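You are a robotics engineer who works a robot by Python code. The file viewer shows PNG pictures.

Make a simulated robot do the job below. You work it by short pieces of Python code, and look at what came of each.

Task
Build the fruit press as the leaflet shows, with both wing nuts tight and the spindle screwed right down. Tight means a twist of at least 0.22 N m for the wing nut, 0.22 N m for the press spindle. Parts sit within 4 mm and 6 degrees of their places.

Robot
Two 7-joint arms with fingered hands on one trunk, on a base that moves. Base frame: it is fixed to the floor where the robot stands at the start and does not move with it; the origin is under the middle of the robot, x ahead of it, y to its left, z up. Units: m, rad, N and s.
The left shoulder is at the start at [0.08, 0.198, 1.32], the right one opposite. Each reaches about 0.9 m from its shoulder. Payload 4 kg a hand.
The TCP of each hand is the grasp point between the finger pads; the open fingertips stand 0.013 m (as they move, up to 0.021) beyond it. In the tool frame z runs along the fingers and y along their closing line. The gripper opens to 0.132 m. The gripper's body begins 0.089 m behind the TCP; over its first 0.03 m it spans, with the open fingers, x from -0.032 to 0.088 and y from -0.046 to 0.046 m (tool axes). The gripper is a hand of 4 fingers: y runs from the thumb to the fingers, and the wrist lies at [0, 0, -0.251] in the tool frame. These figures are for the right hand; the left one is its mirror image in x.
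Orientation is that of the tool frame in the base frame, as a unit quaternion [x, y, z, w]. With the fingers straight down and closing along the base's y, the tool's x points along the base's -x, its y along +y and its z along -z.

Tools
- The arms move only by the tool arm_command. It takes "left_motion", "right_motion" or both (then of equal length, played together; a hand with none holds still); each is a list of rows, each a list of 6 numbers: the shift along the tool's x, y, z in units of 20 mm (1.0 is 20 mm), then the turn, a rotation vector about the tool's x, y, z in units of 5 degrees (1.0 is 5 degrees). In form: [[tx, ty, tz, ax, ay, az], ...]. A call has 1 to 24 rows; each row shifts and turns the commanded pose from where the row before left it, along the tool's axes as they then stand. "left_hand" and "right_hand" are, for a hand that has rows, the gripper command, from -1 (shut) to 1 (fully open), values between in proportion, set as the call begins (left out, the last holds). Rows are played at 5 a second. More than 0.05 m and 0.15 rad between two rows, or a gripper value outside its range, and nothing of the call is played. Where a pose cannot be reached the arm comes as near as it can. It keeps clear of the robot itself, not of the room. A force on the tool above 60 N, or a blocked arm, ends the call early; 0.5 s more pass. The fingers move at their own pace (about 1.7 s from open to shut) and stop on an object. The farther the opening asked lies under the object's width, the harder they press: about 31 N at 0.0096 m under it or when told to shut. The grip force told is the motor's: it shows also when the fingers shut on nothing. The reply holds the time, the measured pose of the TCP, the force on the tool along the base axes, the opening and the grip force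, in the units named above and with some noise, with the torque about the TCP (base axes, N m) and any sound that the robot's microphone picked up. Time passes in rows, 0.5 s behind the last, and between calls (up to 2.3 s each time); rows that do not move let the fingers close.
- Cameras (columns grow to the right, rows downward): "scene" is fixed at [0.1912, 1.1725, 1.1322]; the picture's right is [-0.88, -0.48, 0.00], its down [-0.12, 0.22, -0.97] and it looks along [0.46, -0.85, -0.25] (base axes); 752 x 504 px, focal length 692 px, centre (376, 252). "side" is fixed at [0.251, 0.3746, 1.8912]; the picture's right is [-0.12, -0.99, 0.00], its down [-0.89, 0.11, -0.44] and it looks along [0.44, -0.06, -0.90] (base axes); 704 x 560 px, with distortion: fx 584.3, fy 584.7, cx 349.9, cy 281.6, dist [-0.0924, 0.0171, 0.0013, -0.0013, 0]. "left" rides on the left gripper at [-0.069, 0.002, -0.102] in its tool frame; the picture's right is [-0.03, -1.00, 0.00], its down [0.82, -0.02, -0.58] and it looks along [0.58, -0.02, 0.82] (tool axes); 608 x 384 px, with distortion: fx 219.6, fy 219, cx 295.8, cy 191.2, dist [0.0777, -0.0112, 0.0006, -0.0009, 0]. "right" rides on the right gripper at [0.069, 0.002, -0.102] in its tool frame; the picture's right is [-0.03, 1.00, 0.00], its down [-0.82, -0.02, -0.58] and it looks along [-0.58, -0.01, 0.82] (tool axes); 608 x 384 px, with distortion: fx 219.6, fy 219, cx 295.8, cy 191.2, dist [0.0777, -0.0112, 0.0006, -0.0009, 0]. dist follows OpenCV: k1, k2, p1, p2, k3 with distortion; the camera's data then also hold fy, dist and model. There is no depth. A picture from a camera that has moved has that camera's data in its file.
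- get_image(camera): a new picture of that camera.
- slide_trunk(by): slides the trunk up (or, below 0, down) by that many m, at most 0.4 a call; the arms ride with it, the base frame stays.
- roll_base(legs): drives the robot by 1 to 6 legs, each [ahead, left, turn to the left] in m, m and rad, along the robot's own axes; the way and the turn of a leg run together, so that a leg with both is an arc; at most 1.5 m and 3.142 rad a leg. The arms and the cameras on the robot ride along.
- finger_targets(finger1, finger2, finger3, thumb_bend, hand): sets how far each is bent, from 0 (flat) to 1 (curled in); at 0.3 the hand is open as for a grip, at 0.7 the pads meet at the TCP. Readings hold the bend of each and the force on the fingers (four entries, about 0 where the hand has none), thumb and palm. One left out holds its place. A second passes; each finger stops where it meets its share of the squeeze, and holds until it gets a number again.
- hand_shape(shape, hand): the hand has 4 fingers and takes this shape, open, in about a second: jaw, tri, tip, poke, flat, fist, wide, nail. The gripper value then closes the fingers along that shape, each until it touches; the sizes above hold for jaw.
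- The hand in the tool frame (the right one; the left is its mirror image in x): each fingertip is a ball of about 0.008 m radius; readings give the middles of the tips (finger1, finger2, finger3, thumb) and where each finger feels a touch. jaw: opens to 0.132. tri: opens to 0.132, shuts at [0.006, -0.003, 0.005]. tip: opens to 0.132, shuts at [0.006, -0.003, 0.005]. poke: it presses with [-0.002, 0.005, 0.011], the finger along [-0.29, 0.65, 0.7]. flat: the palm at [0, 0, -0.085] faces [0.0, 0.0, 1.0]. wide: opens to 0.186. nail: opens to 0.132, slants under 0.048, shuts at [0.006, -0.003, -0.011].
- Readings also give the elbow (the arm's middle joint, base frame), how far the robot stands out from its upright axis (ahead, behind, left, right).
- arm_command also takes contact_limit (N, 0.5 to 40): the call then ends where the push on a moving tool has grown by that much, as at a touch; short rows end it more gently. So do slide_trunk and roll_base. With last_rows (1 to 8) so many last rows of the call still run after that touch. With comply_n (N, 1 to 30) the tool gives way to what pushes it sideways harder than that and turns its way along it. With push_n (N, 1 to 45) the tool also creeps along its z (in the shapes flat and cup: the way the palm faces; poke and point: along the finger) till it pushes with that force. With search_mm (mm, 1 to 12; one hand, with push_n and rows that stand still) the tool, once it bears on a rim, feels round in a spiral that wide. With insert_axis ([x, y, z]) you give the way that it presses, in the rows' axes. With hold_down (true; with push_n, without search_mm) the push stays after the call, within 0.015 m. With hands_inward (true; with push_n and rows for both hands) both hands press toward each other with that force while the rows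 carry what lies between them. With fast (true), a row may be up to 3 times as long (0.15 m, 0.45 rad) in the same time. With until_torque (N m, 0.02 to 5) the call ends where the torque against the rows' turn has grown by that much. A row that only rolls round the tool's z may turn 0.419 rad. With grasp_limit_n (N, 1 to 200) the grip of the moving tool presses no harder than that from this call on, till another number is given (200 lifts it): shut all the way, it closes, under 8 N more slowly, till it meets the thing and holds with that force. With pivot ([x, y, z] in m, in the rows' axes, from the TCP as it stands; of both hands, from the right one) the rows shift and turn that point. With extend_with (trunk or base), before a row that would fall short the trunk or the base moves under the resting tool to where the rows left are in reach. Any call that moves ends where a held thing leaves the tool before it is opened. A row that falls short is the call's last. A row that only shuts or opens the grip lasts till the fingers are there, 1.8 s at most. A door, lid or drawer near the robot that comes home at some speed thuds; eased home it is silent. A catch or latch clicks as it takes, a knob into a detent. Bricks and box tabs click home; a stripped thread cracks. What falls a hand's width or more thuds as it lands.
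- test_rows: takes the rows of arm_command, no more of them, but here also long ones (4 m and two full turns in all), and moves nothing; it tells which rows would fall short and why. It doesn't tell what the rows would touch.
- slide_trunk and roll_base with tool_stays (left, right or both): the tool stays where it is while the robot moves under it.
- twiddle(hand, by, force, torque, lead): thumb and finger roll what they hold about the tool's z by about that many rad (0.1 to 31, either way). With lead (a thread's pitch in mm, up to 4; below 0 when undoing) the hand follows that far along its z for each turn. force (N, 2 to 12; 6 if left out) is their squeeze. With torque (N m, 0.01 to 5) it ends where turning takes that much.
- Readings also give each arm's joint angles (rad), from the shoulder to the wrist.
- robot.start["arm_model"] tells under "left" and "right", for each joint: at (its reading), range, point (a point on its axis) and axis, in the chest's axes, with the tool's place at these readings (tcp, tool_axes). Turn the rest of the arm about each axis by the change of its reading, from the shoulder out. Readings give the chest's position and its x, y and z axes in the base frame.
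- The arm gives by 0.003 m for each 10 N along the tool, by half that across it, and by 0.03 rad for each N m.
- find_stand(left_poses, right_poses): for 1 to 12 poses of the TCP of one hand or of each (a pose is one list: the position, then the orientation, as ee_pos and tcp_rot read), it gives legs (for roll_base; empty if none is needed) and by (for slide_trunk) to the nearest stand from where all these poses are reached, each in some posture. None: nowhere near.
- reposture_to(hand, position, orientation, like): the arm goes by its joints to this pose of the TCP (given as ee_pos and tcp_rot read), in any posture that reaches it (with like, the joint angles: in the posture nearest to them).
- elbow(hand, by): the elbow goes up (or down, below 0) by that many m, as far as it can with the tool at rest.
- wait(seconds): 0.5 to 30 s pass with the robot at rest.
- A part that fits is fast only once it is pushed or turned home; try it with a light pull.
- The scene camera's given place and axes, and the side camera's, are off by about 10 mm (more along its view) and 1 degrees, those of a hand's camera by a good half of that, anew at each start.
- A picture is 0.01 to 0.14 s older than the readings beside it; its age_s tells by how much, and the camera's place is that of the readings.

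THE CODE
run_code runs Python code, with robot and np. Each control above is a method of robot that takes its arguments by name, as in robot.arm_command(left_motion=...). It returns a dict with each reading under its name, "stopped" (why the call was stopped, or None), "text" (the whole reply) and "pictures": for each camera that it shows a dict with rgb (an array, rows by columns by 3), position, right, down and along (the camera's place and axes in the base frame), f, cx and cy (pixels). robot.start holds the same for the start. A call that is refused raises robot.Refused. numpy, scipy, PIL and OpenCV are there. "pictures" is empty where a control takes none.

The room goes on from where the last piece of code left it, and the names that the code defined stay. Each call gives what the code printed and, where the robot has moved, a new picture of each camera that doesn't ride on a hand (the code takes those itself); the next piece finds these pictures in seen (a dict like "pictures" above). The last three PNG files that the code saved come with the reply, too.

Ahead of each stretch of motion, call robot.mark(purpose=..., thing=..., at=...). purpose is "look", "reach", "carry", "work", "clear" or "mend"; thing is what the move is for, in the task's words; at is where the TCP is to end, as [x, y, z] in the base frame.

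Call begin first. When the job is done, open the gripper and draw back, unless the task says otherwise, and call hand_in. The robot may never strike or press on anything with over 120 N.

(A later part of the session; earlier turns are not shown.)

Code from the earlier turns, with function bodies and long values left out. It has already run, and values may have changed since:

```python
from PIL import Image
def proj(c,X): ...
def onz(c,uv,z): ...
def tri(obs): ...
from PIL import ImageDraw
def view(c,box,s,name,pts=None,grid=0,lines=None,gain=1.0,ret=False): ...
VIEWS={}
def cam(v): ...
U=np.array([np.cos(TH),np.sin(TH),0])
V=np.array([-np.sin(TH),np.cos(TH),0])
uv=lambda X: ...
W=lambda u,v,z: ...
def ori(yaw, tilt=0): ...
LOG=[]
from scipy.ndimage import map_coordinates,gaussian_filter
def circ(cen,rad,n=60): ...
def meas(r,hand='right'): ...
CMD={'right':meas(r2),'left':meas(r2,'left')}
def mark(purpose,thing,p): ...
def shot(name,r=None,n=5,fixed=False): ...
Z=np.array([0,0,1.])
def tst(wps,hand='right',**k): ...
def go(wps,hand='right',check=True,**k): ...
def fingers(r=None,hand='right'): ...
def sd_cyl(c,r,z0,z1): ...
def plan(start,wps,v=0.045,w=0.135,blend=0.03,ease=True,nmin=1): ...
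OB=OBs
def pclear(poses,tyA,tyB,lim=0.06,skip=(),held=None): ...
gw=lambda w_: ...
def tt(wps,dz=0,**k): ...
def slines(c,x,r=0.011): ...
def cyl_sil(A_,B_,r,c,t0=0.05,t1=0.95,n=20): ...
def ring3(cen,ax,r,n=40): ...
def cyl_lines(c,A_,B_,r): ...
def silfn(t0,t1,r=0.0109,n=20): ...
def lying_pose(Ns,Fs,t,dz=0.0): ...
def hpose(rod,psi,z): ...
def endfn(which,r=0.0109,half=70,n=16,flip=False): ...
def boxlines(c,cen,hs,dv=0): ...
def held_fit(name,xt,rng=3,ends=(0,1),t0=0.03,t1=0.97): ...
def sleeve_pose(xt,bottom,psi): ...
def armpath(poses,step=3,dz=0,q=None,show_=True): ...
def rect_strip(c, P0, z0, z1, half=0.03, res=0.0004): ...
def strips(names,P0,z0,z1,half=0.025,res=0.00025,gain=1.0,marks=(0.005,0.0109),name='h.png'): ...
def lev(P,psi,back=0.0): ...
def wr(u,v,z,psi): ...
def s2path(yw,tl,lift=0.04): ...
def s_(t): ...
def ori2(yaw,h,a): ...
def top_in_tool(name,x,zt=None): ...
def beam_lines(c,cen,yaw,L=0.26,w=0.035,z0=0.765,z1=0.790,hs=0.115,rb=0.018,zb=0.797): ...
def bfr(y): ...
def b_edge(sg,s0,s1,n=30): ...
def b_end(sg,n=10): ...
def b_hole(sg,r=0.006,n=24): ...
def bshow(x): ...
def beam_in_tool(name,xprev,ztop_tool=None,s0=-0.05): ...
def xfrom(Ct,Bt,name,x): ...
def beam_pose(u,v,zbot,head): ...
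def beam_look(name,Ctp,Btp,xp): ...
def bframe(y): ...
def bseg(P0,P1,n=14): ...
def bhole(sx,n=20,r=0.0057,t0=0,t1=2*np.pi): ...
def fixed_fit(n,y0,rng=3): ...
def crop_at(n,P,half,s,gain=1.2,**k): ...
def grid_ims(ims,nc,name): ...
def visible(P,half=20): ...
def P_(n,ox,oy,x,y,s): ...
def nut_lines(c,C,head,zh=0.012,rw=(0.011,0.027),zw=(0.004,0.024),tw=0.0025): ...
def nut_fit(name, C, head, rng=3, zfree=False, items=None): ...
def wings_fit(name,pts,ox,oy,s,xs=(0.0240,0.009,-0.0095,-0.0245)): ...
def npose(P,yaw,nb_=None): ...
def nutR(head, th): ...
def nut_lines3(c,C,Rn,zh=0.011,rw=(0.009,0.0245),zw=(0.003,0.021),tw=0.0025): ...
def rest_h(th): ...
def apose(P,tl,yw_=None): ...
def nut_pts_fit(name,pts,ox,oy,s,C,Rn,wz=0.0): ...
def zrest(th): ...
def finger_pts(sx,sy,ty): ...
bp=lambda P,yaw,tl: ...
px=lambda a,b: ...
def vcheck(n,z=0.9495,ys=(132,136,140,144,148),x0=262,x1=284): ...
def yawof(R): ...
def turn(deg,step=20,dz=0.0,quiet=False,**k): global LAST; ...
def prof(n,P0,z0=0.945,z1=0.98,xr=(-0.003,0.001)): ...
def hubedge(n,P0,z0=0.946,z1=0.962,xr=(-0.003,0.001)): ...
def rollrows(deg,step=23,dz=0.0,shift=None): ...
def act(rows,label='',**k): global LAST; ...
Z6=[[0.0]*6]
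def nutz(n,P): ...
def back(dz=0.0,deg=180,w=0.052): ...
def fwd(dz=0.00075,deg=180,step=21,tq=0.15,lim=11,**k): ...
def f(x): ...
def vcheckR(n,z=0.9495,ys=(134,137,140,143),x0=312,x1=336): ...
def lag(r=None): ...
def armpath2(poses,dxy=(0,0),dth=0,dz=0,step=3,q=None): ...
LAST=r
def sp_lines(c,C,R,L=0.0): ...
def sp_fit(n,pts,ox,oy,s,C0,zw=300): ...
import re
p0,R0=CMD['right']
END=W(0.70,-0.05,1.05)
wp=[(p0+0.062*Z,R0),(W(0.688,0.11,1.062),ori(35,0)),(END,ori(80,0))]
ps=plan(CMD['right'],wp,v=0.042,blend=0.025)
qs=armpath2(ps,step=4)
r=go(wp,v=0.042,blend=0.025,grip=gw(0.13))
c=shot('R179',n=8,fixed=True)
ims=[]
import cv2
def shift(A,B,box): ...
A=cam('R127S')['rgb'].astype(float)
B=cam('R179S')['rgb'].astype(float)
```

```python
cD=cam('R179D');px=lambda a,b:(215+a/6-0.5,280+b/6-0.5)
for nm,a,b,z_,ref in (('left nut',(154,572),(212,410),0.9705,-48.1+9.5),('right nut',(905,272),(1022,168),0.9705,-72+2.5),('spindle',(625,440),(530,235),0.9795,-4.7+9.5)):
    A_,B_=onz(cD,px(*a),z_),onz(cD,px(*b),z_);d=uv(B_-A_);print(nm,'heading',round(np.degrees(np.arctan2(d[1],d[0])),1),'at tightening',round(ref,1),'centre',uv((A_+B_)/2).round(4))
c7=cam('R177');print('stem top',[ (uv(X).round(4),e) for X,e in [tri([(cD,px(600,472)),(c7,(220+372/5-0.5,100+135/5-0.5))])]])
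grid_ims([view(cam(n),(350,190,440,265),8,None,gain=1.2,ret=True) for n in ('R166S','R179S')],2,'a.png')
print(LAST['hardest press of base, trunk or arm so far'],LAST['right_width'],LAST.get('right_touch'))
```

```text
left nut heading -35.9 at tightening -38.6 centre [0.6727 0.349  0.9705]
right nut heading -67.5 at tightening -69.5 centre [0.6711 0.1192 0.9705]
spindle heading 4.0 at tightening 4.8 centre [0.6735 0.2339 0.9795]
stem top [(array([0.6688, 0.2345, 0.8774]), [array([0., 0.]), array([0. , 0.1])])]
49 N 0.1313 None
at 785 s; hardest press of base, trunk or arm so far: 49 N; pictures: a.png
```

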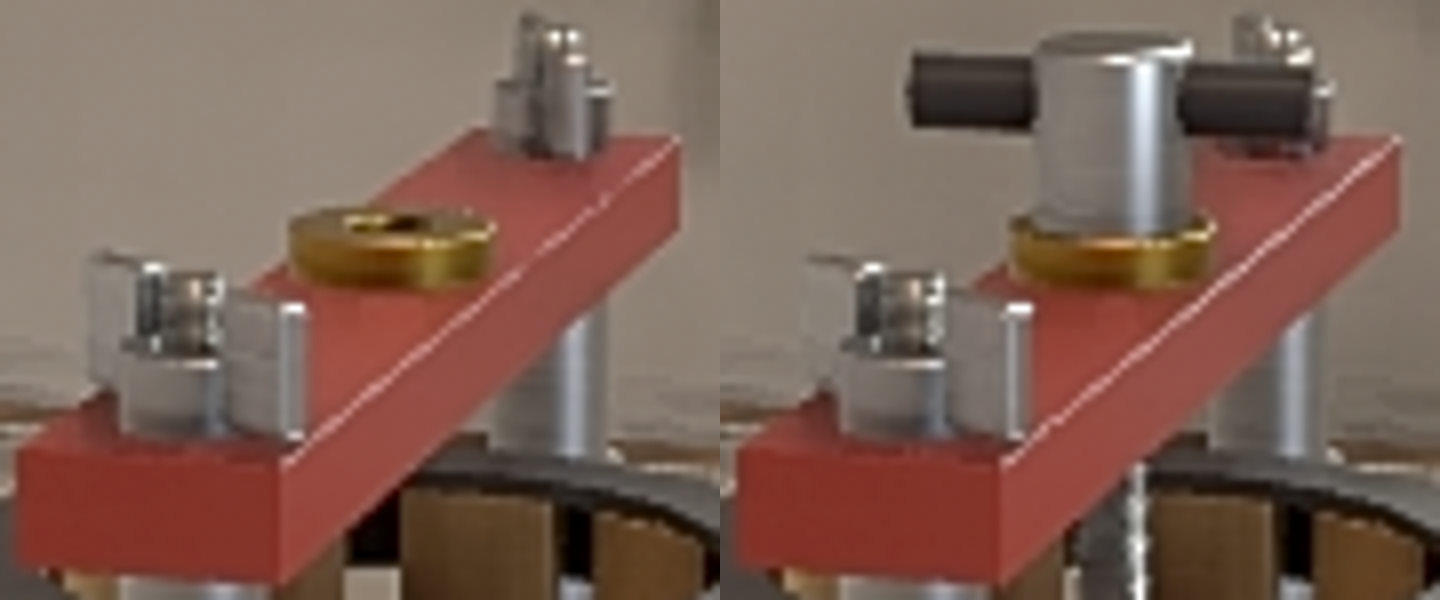

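```python
names=[n for n in VIEWS if n.endswith('S') and n[0]=='R' and n[1:4].isdigit() and int(n[1:4])>=153]
ims=[]
for n in names:
    im=view(cam(n),(357,217,392,249),7,None,gain=1.2,ret=True);ImageDraw.Draw(im).text((2,2),n+' '+str(VIEWS[n][2]['t']),fill=(255,255,0));ims.append(im)
    a=cam(n)['rgb'].astype(float).mean(2);row=a[231:243,381:392].mean(0);g=row-np.minimum(row[0],row[-1]);i=g.argmax();xs=np.arange(i-1,i+2);print(n,VIEWS[n][2]['t'],np.round(row).astype(int))
grid_ims(ims,7,'a.png')
ims=[]
for n in [m[:-1]+'D' for m in names]:
    im=view(cam(n),(228,340,268,384),6,None,gain=1.3,ret=True);ImageDraw.Draw(im).text((2,2),n,fill=(255,255,0));ims.append(im)
grid_ims(ims,7,'b.png')
```

```text
R153S 596.7 [ 96  98  96 103  91 112 109  92  75  78  83]
R154S 601.2 [ 95  96  95 102  91 112 109  97  83  85  89]
R157S 611.6 [ 96  97  95 102  91 112 109  95  80  82  86]
R158S 614.6 [ 97  98  96 104  92 114 111  95  78  81  85]
R159S 618.8 [ 97  98  96 103  91 112 110  92  72  76  81]
R161S 644.3 [ 98  99  97 104  91 112 110  92  74  78  82]
R162S 668.4 [ 98  99  97 104  91 112 110  92  73  77  81]
R163S 677.7 [ 94  97  95  98 121 106 109  82  68  71  74]
R164S 682.0 [ 95  98  96  98 118 101 104  81  71  74  76]
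R166S 691.0 [ 95  95  94  96 120 105 106  89  84  86  90]
R167S 693.0 [ 95  96  94  97 120 105 106  90  85  87  91]
R168S 695.1 [ 95  95  93  96 120 105 106  90  85  87  91]
R169S 697.6 [ 94  95  94  96 119 104 105  88  84  86  89]
R170S 704.6 [ 95  96  94  97 120 105 106  89  84  86  91]
R171S 705.9 [ 95  96  94  96 120 105 106  89  84  86  91]
R172S 709.8 [ 97  98  97  97  99 134  94  88  72  74  78]
R173S 711.7 [ 97  98  97  97  99 136  97  91  73  76  80]
R174S 717.2 [ 96  97  96  96  98 136  97  91  72  75  79]
R176S 750.6 [ 96  98  96  97  96 135  96  89  69  71  76]
R177S 777.5 [ 96  97  97  97  97 136  96  90  69  71  75]
R178S 780.3 [ 97  98  97  97  98 136  96  90  67  70  74]
R179S 785.4 [ 96  98  97  97  98 136  96  90  77  79  83]
at 785 s; hardest press of base, trunk or arm so far: 49 N; pictures: a.png, b.png
```

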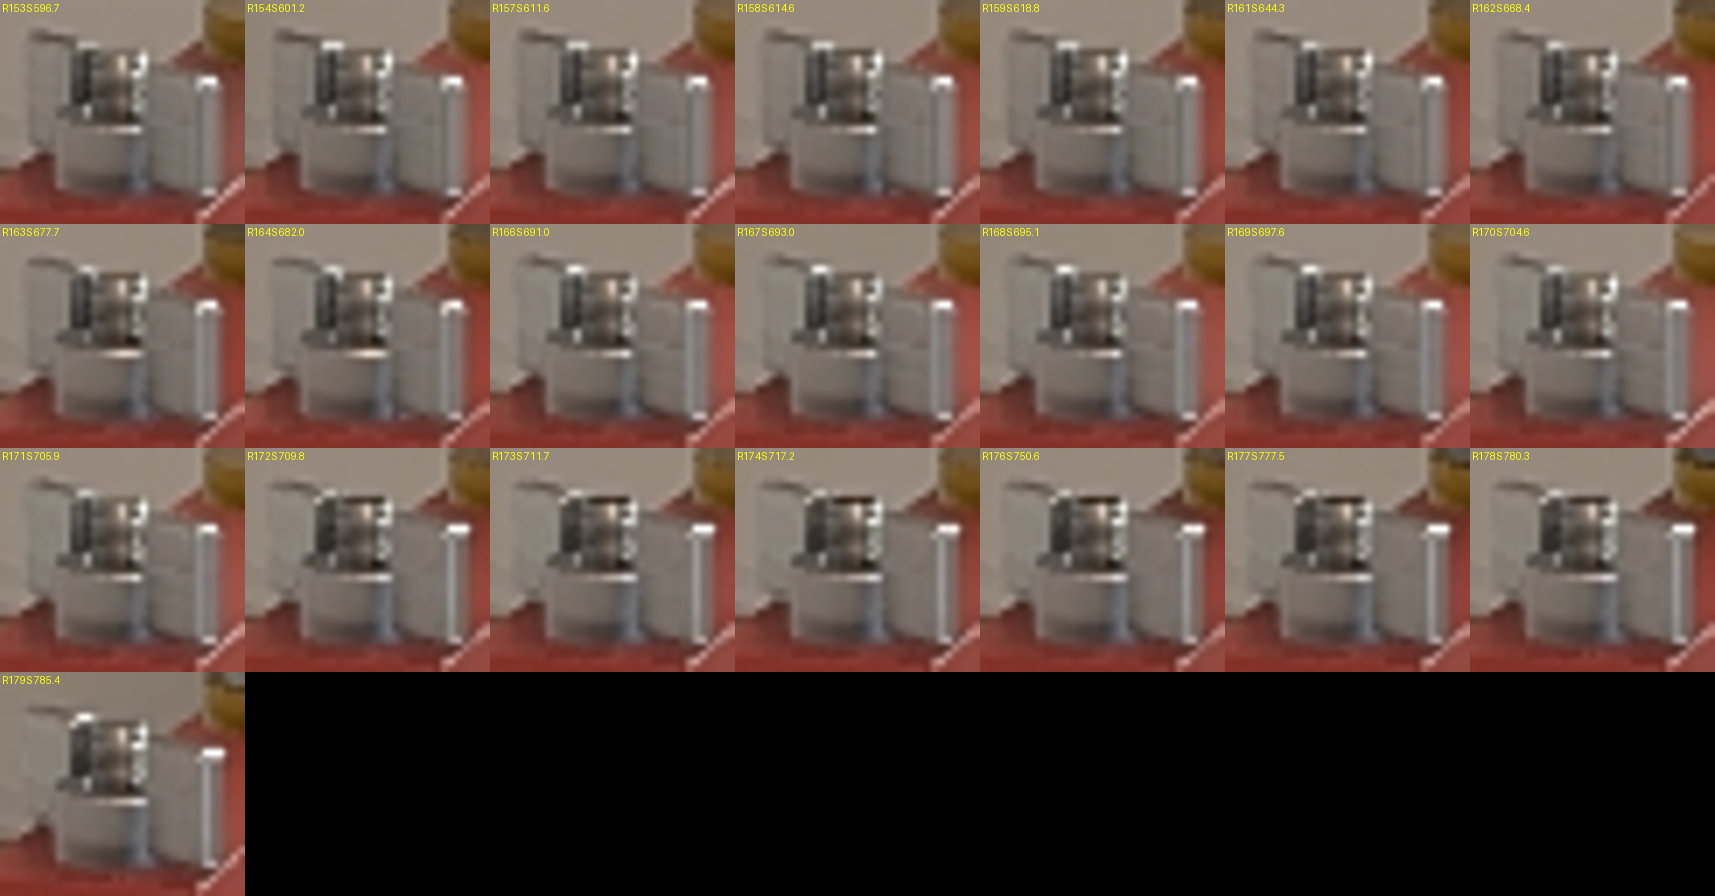

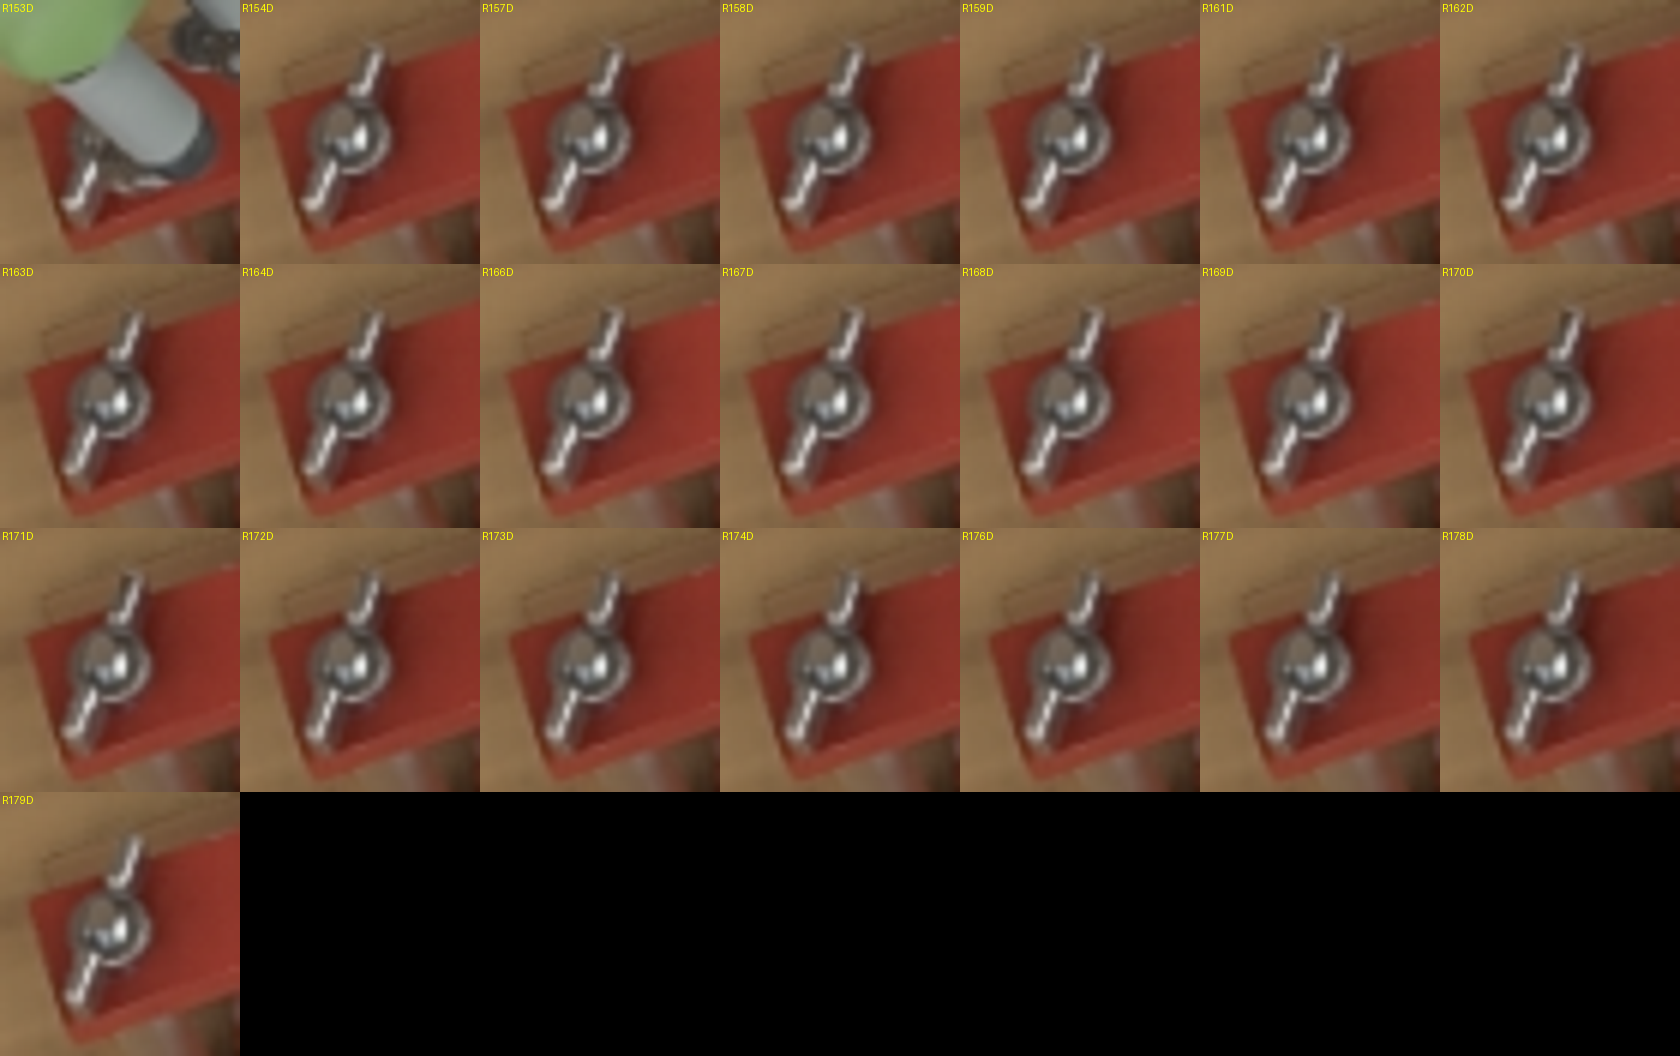

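```python
def topview(n,C,z,half=0.032,res=0.0002):
    c=cam(n);xs=np.arange(-half,half,res);G=C[None,None,:]*[1,1,0]+z*Z-xs[None,:,None]*V-xs[:,None,None]*U
    q=proj(c,G.reshape(-1,3)).reshape(len(xs),len(xs),2)
    return np.stack([map_coordinates(c['rgb'][...,k].astype(float),[q[...,1],q[...,0]],order=3,mode='nearest') for k in range(3)],-1),xs
def heading(n,C,h0):
    a,xs=topview(n,C,0.9700);w_=np.clip(a[...,2]-75,0,None)
    uu,vv=-xs[:,None]+0*xs[None,:],-xs[None,:]+0*xs[:,None];d=np.array([np.cos(np.radians(h0)),np.sin(np.radians(h0))]);s=uu*d[0]+vv*d[1];t=-uu*d[1]+vv*d[0];o=[]
    for sg in (1,-1):
        m=(sg*s>0.013)&(sg*s<0.023)&(np.abs(t)<0.006);o.append([(w_*m*s).sum()/(w_*m).sum(),(w_*m*t).sum()/(w_*m).sum()])
    o=np.array(o);return round(h0+np.degrees(np.arctan2(o[0,1]-o[1,1],o[0,0]-o[1,0])),1),(o.mean(0)*1000).round(1)
CL=W(0.6732,0.349,0.97);CR=W(0.6713,0.1192,0.97)
for n in ('R154D','R162D','R163D','R166D','R169D','R171D','R172D','R176D','R179D'): print(n,'L',heading(n,CL,-37),'R',heading(n,CR,-68) if n in ('R166D','R169D','R179D') else '')
for n,pts,ox,oy,s in (('R153',[(452,275),(512,557)],200,60,5),('R165',[(484,335),(443,637)],200,60,5),('R179',[(853,714),(932,832)],120,60,4)):
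    A_,B_=[onz(cam(n),(ox+a/s-0.5,oy+b/s-0.5),0.9705) for a,b in pts];d=uv(B_-A_);print(n,round(np.degrees(np.arctan2(d[1],d[0])),1))
ims=[Image.fromarray(np.clip(topview(n,C,0.97)[0]*1.4,0,255).astype(np.uint8)) for C in (CL,CR) for n in ('R166D','R169D','R179D')];grid_ims(ims,3,'a.png')
for n in ('R169','R179'):
    print(n,'beam L end',shift(cam('R127S')['rgb'].astype(float),cam(n+'S')['rgb'].astype(float),(346,242,392,268)))
```

```text
R154D L (np.float64(-38.9), array([-0.3, -0.6])) R 
R162D L (np.float64(-38.6), array([-0.3, -0.6])) R 
R163D L (np.float64(-38.5), array([-0.2, -0.7])) R 
R166D L (np.float64(-38.6), array([-0.3, -0.6])) R (np.float64(-68.0), array([ 0.6, -0.6]))
R169D L (np.float64(-38.6), array([-0.3, -0.6])) R (np.float64(-68.0), array([ 0.6, -0.6]))
R171D L (np.float64(-38.6), array([-0.3, -0.6])) R 
R172D L (np.float64(-37.3), array([-0.5, -0.7])) R 
R176D L (np.float64(-37.3), array([-0.7, -0.6])) R 
R179D L (np.float64(-37.3), array([-0.3, -0.6])) R (np.float64(-67.2), array([ 0.1, -0.7]))
R153 -38.8
R165 -66.7
R179 107.9
R169 beam L end [0.03 0.8 ]
R179 beam L end [0.  0.5]
at 785 s; hardest press of base, trunk or arm so far: 49 N; pictures: a.png
```

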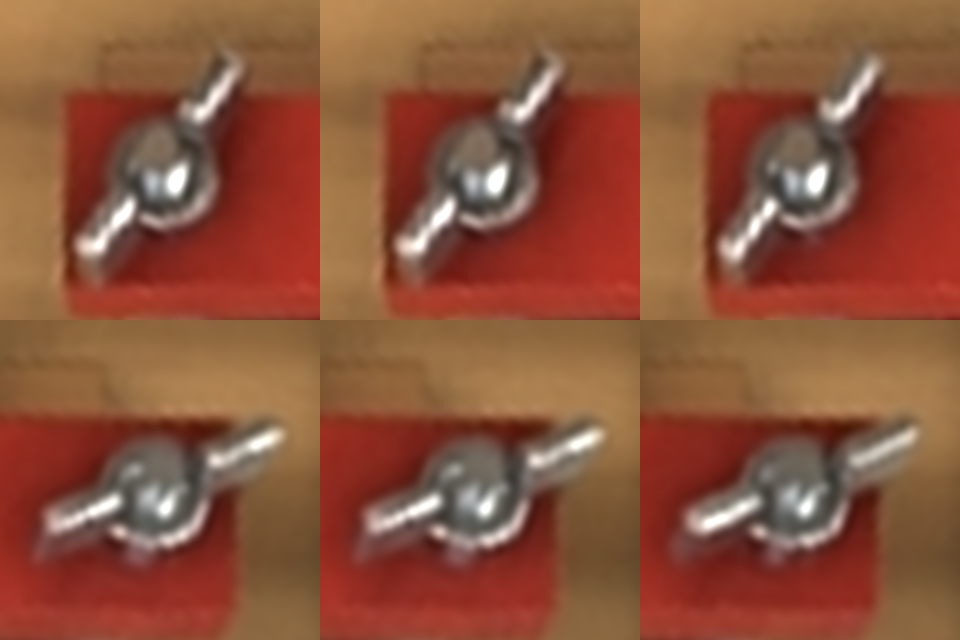

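```python
ims=[]
for n,C in (('R173',W(0.6722,0.2362,0.874)),('R175',W(0.6722,0.2362,0.874)),('R177',W(0.6722,0.2362,0.874)),('R179D',W(0.6728,0.2343,0.874))):
    c=cam(n);ims.append(crop_at(n,C-0.015*Z,22,11,gain=1.4,lines=[proj(c,circ(C,0.010)),proj(c,circ(C-0.045*Z,0.010))]))
grid_ims(ims,4,'a.png')
```

```text
at 785 s; hardest press of base, trunk or arm so far: 49 N; pictures: a.png
```

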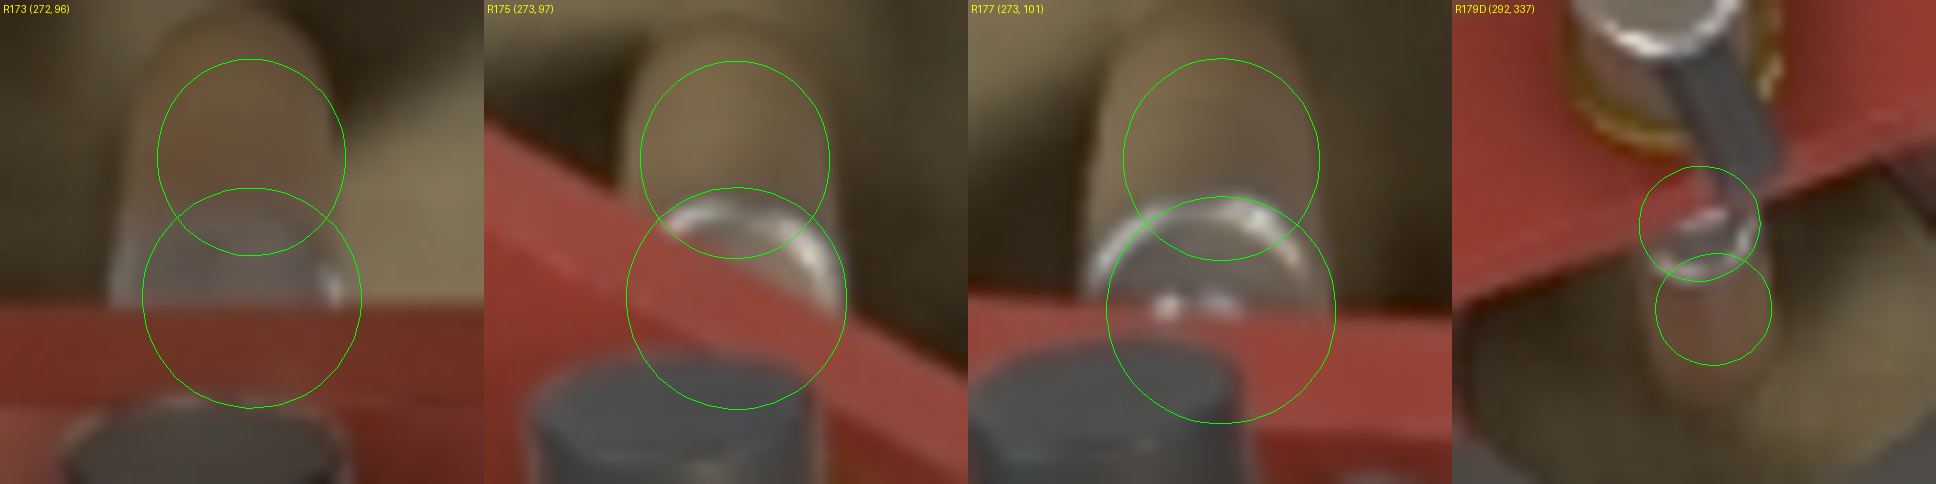

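Request:
hand_in()

```text
Handed in.
```

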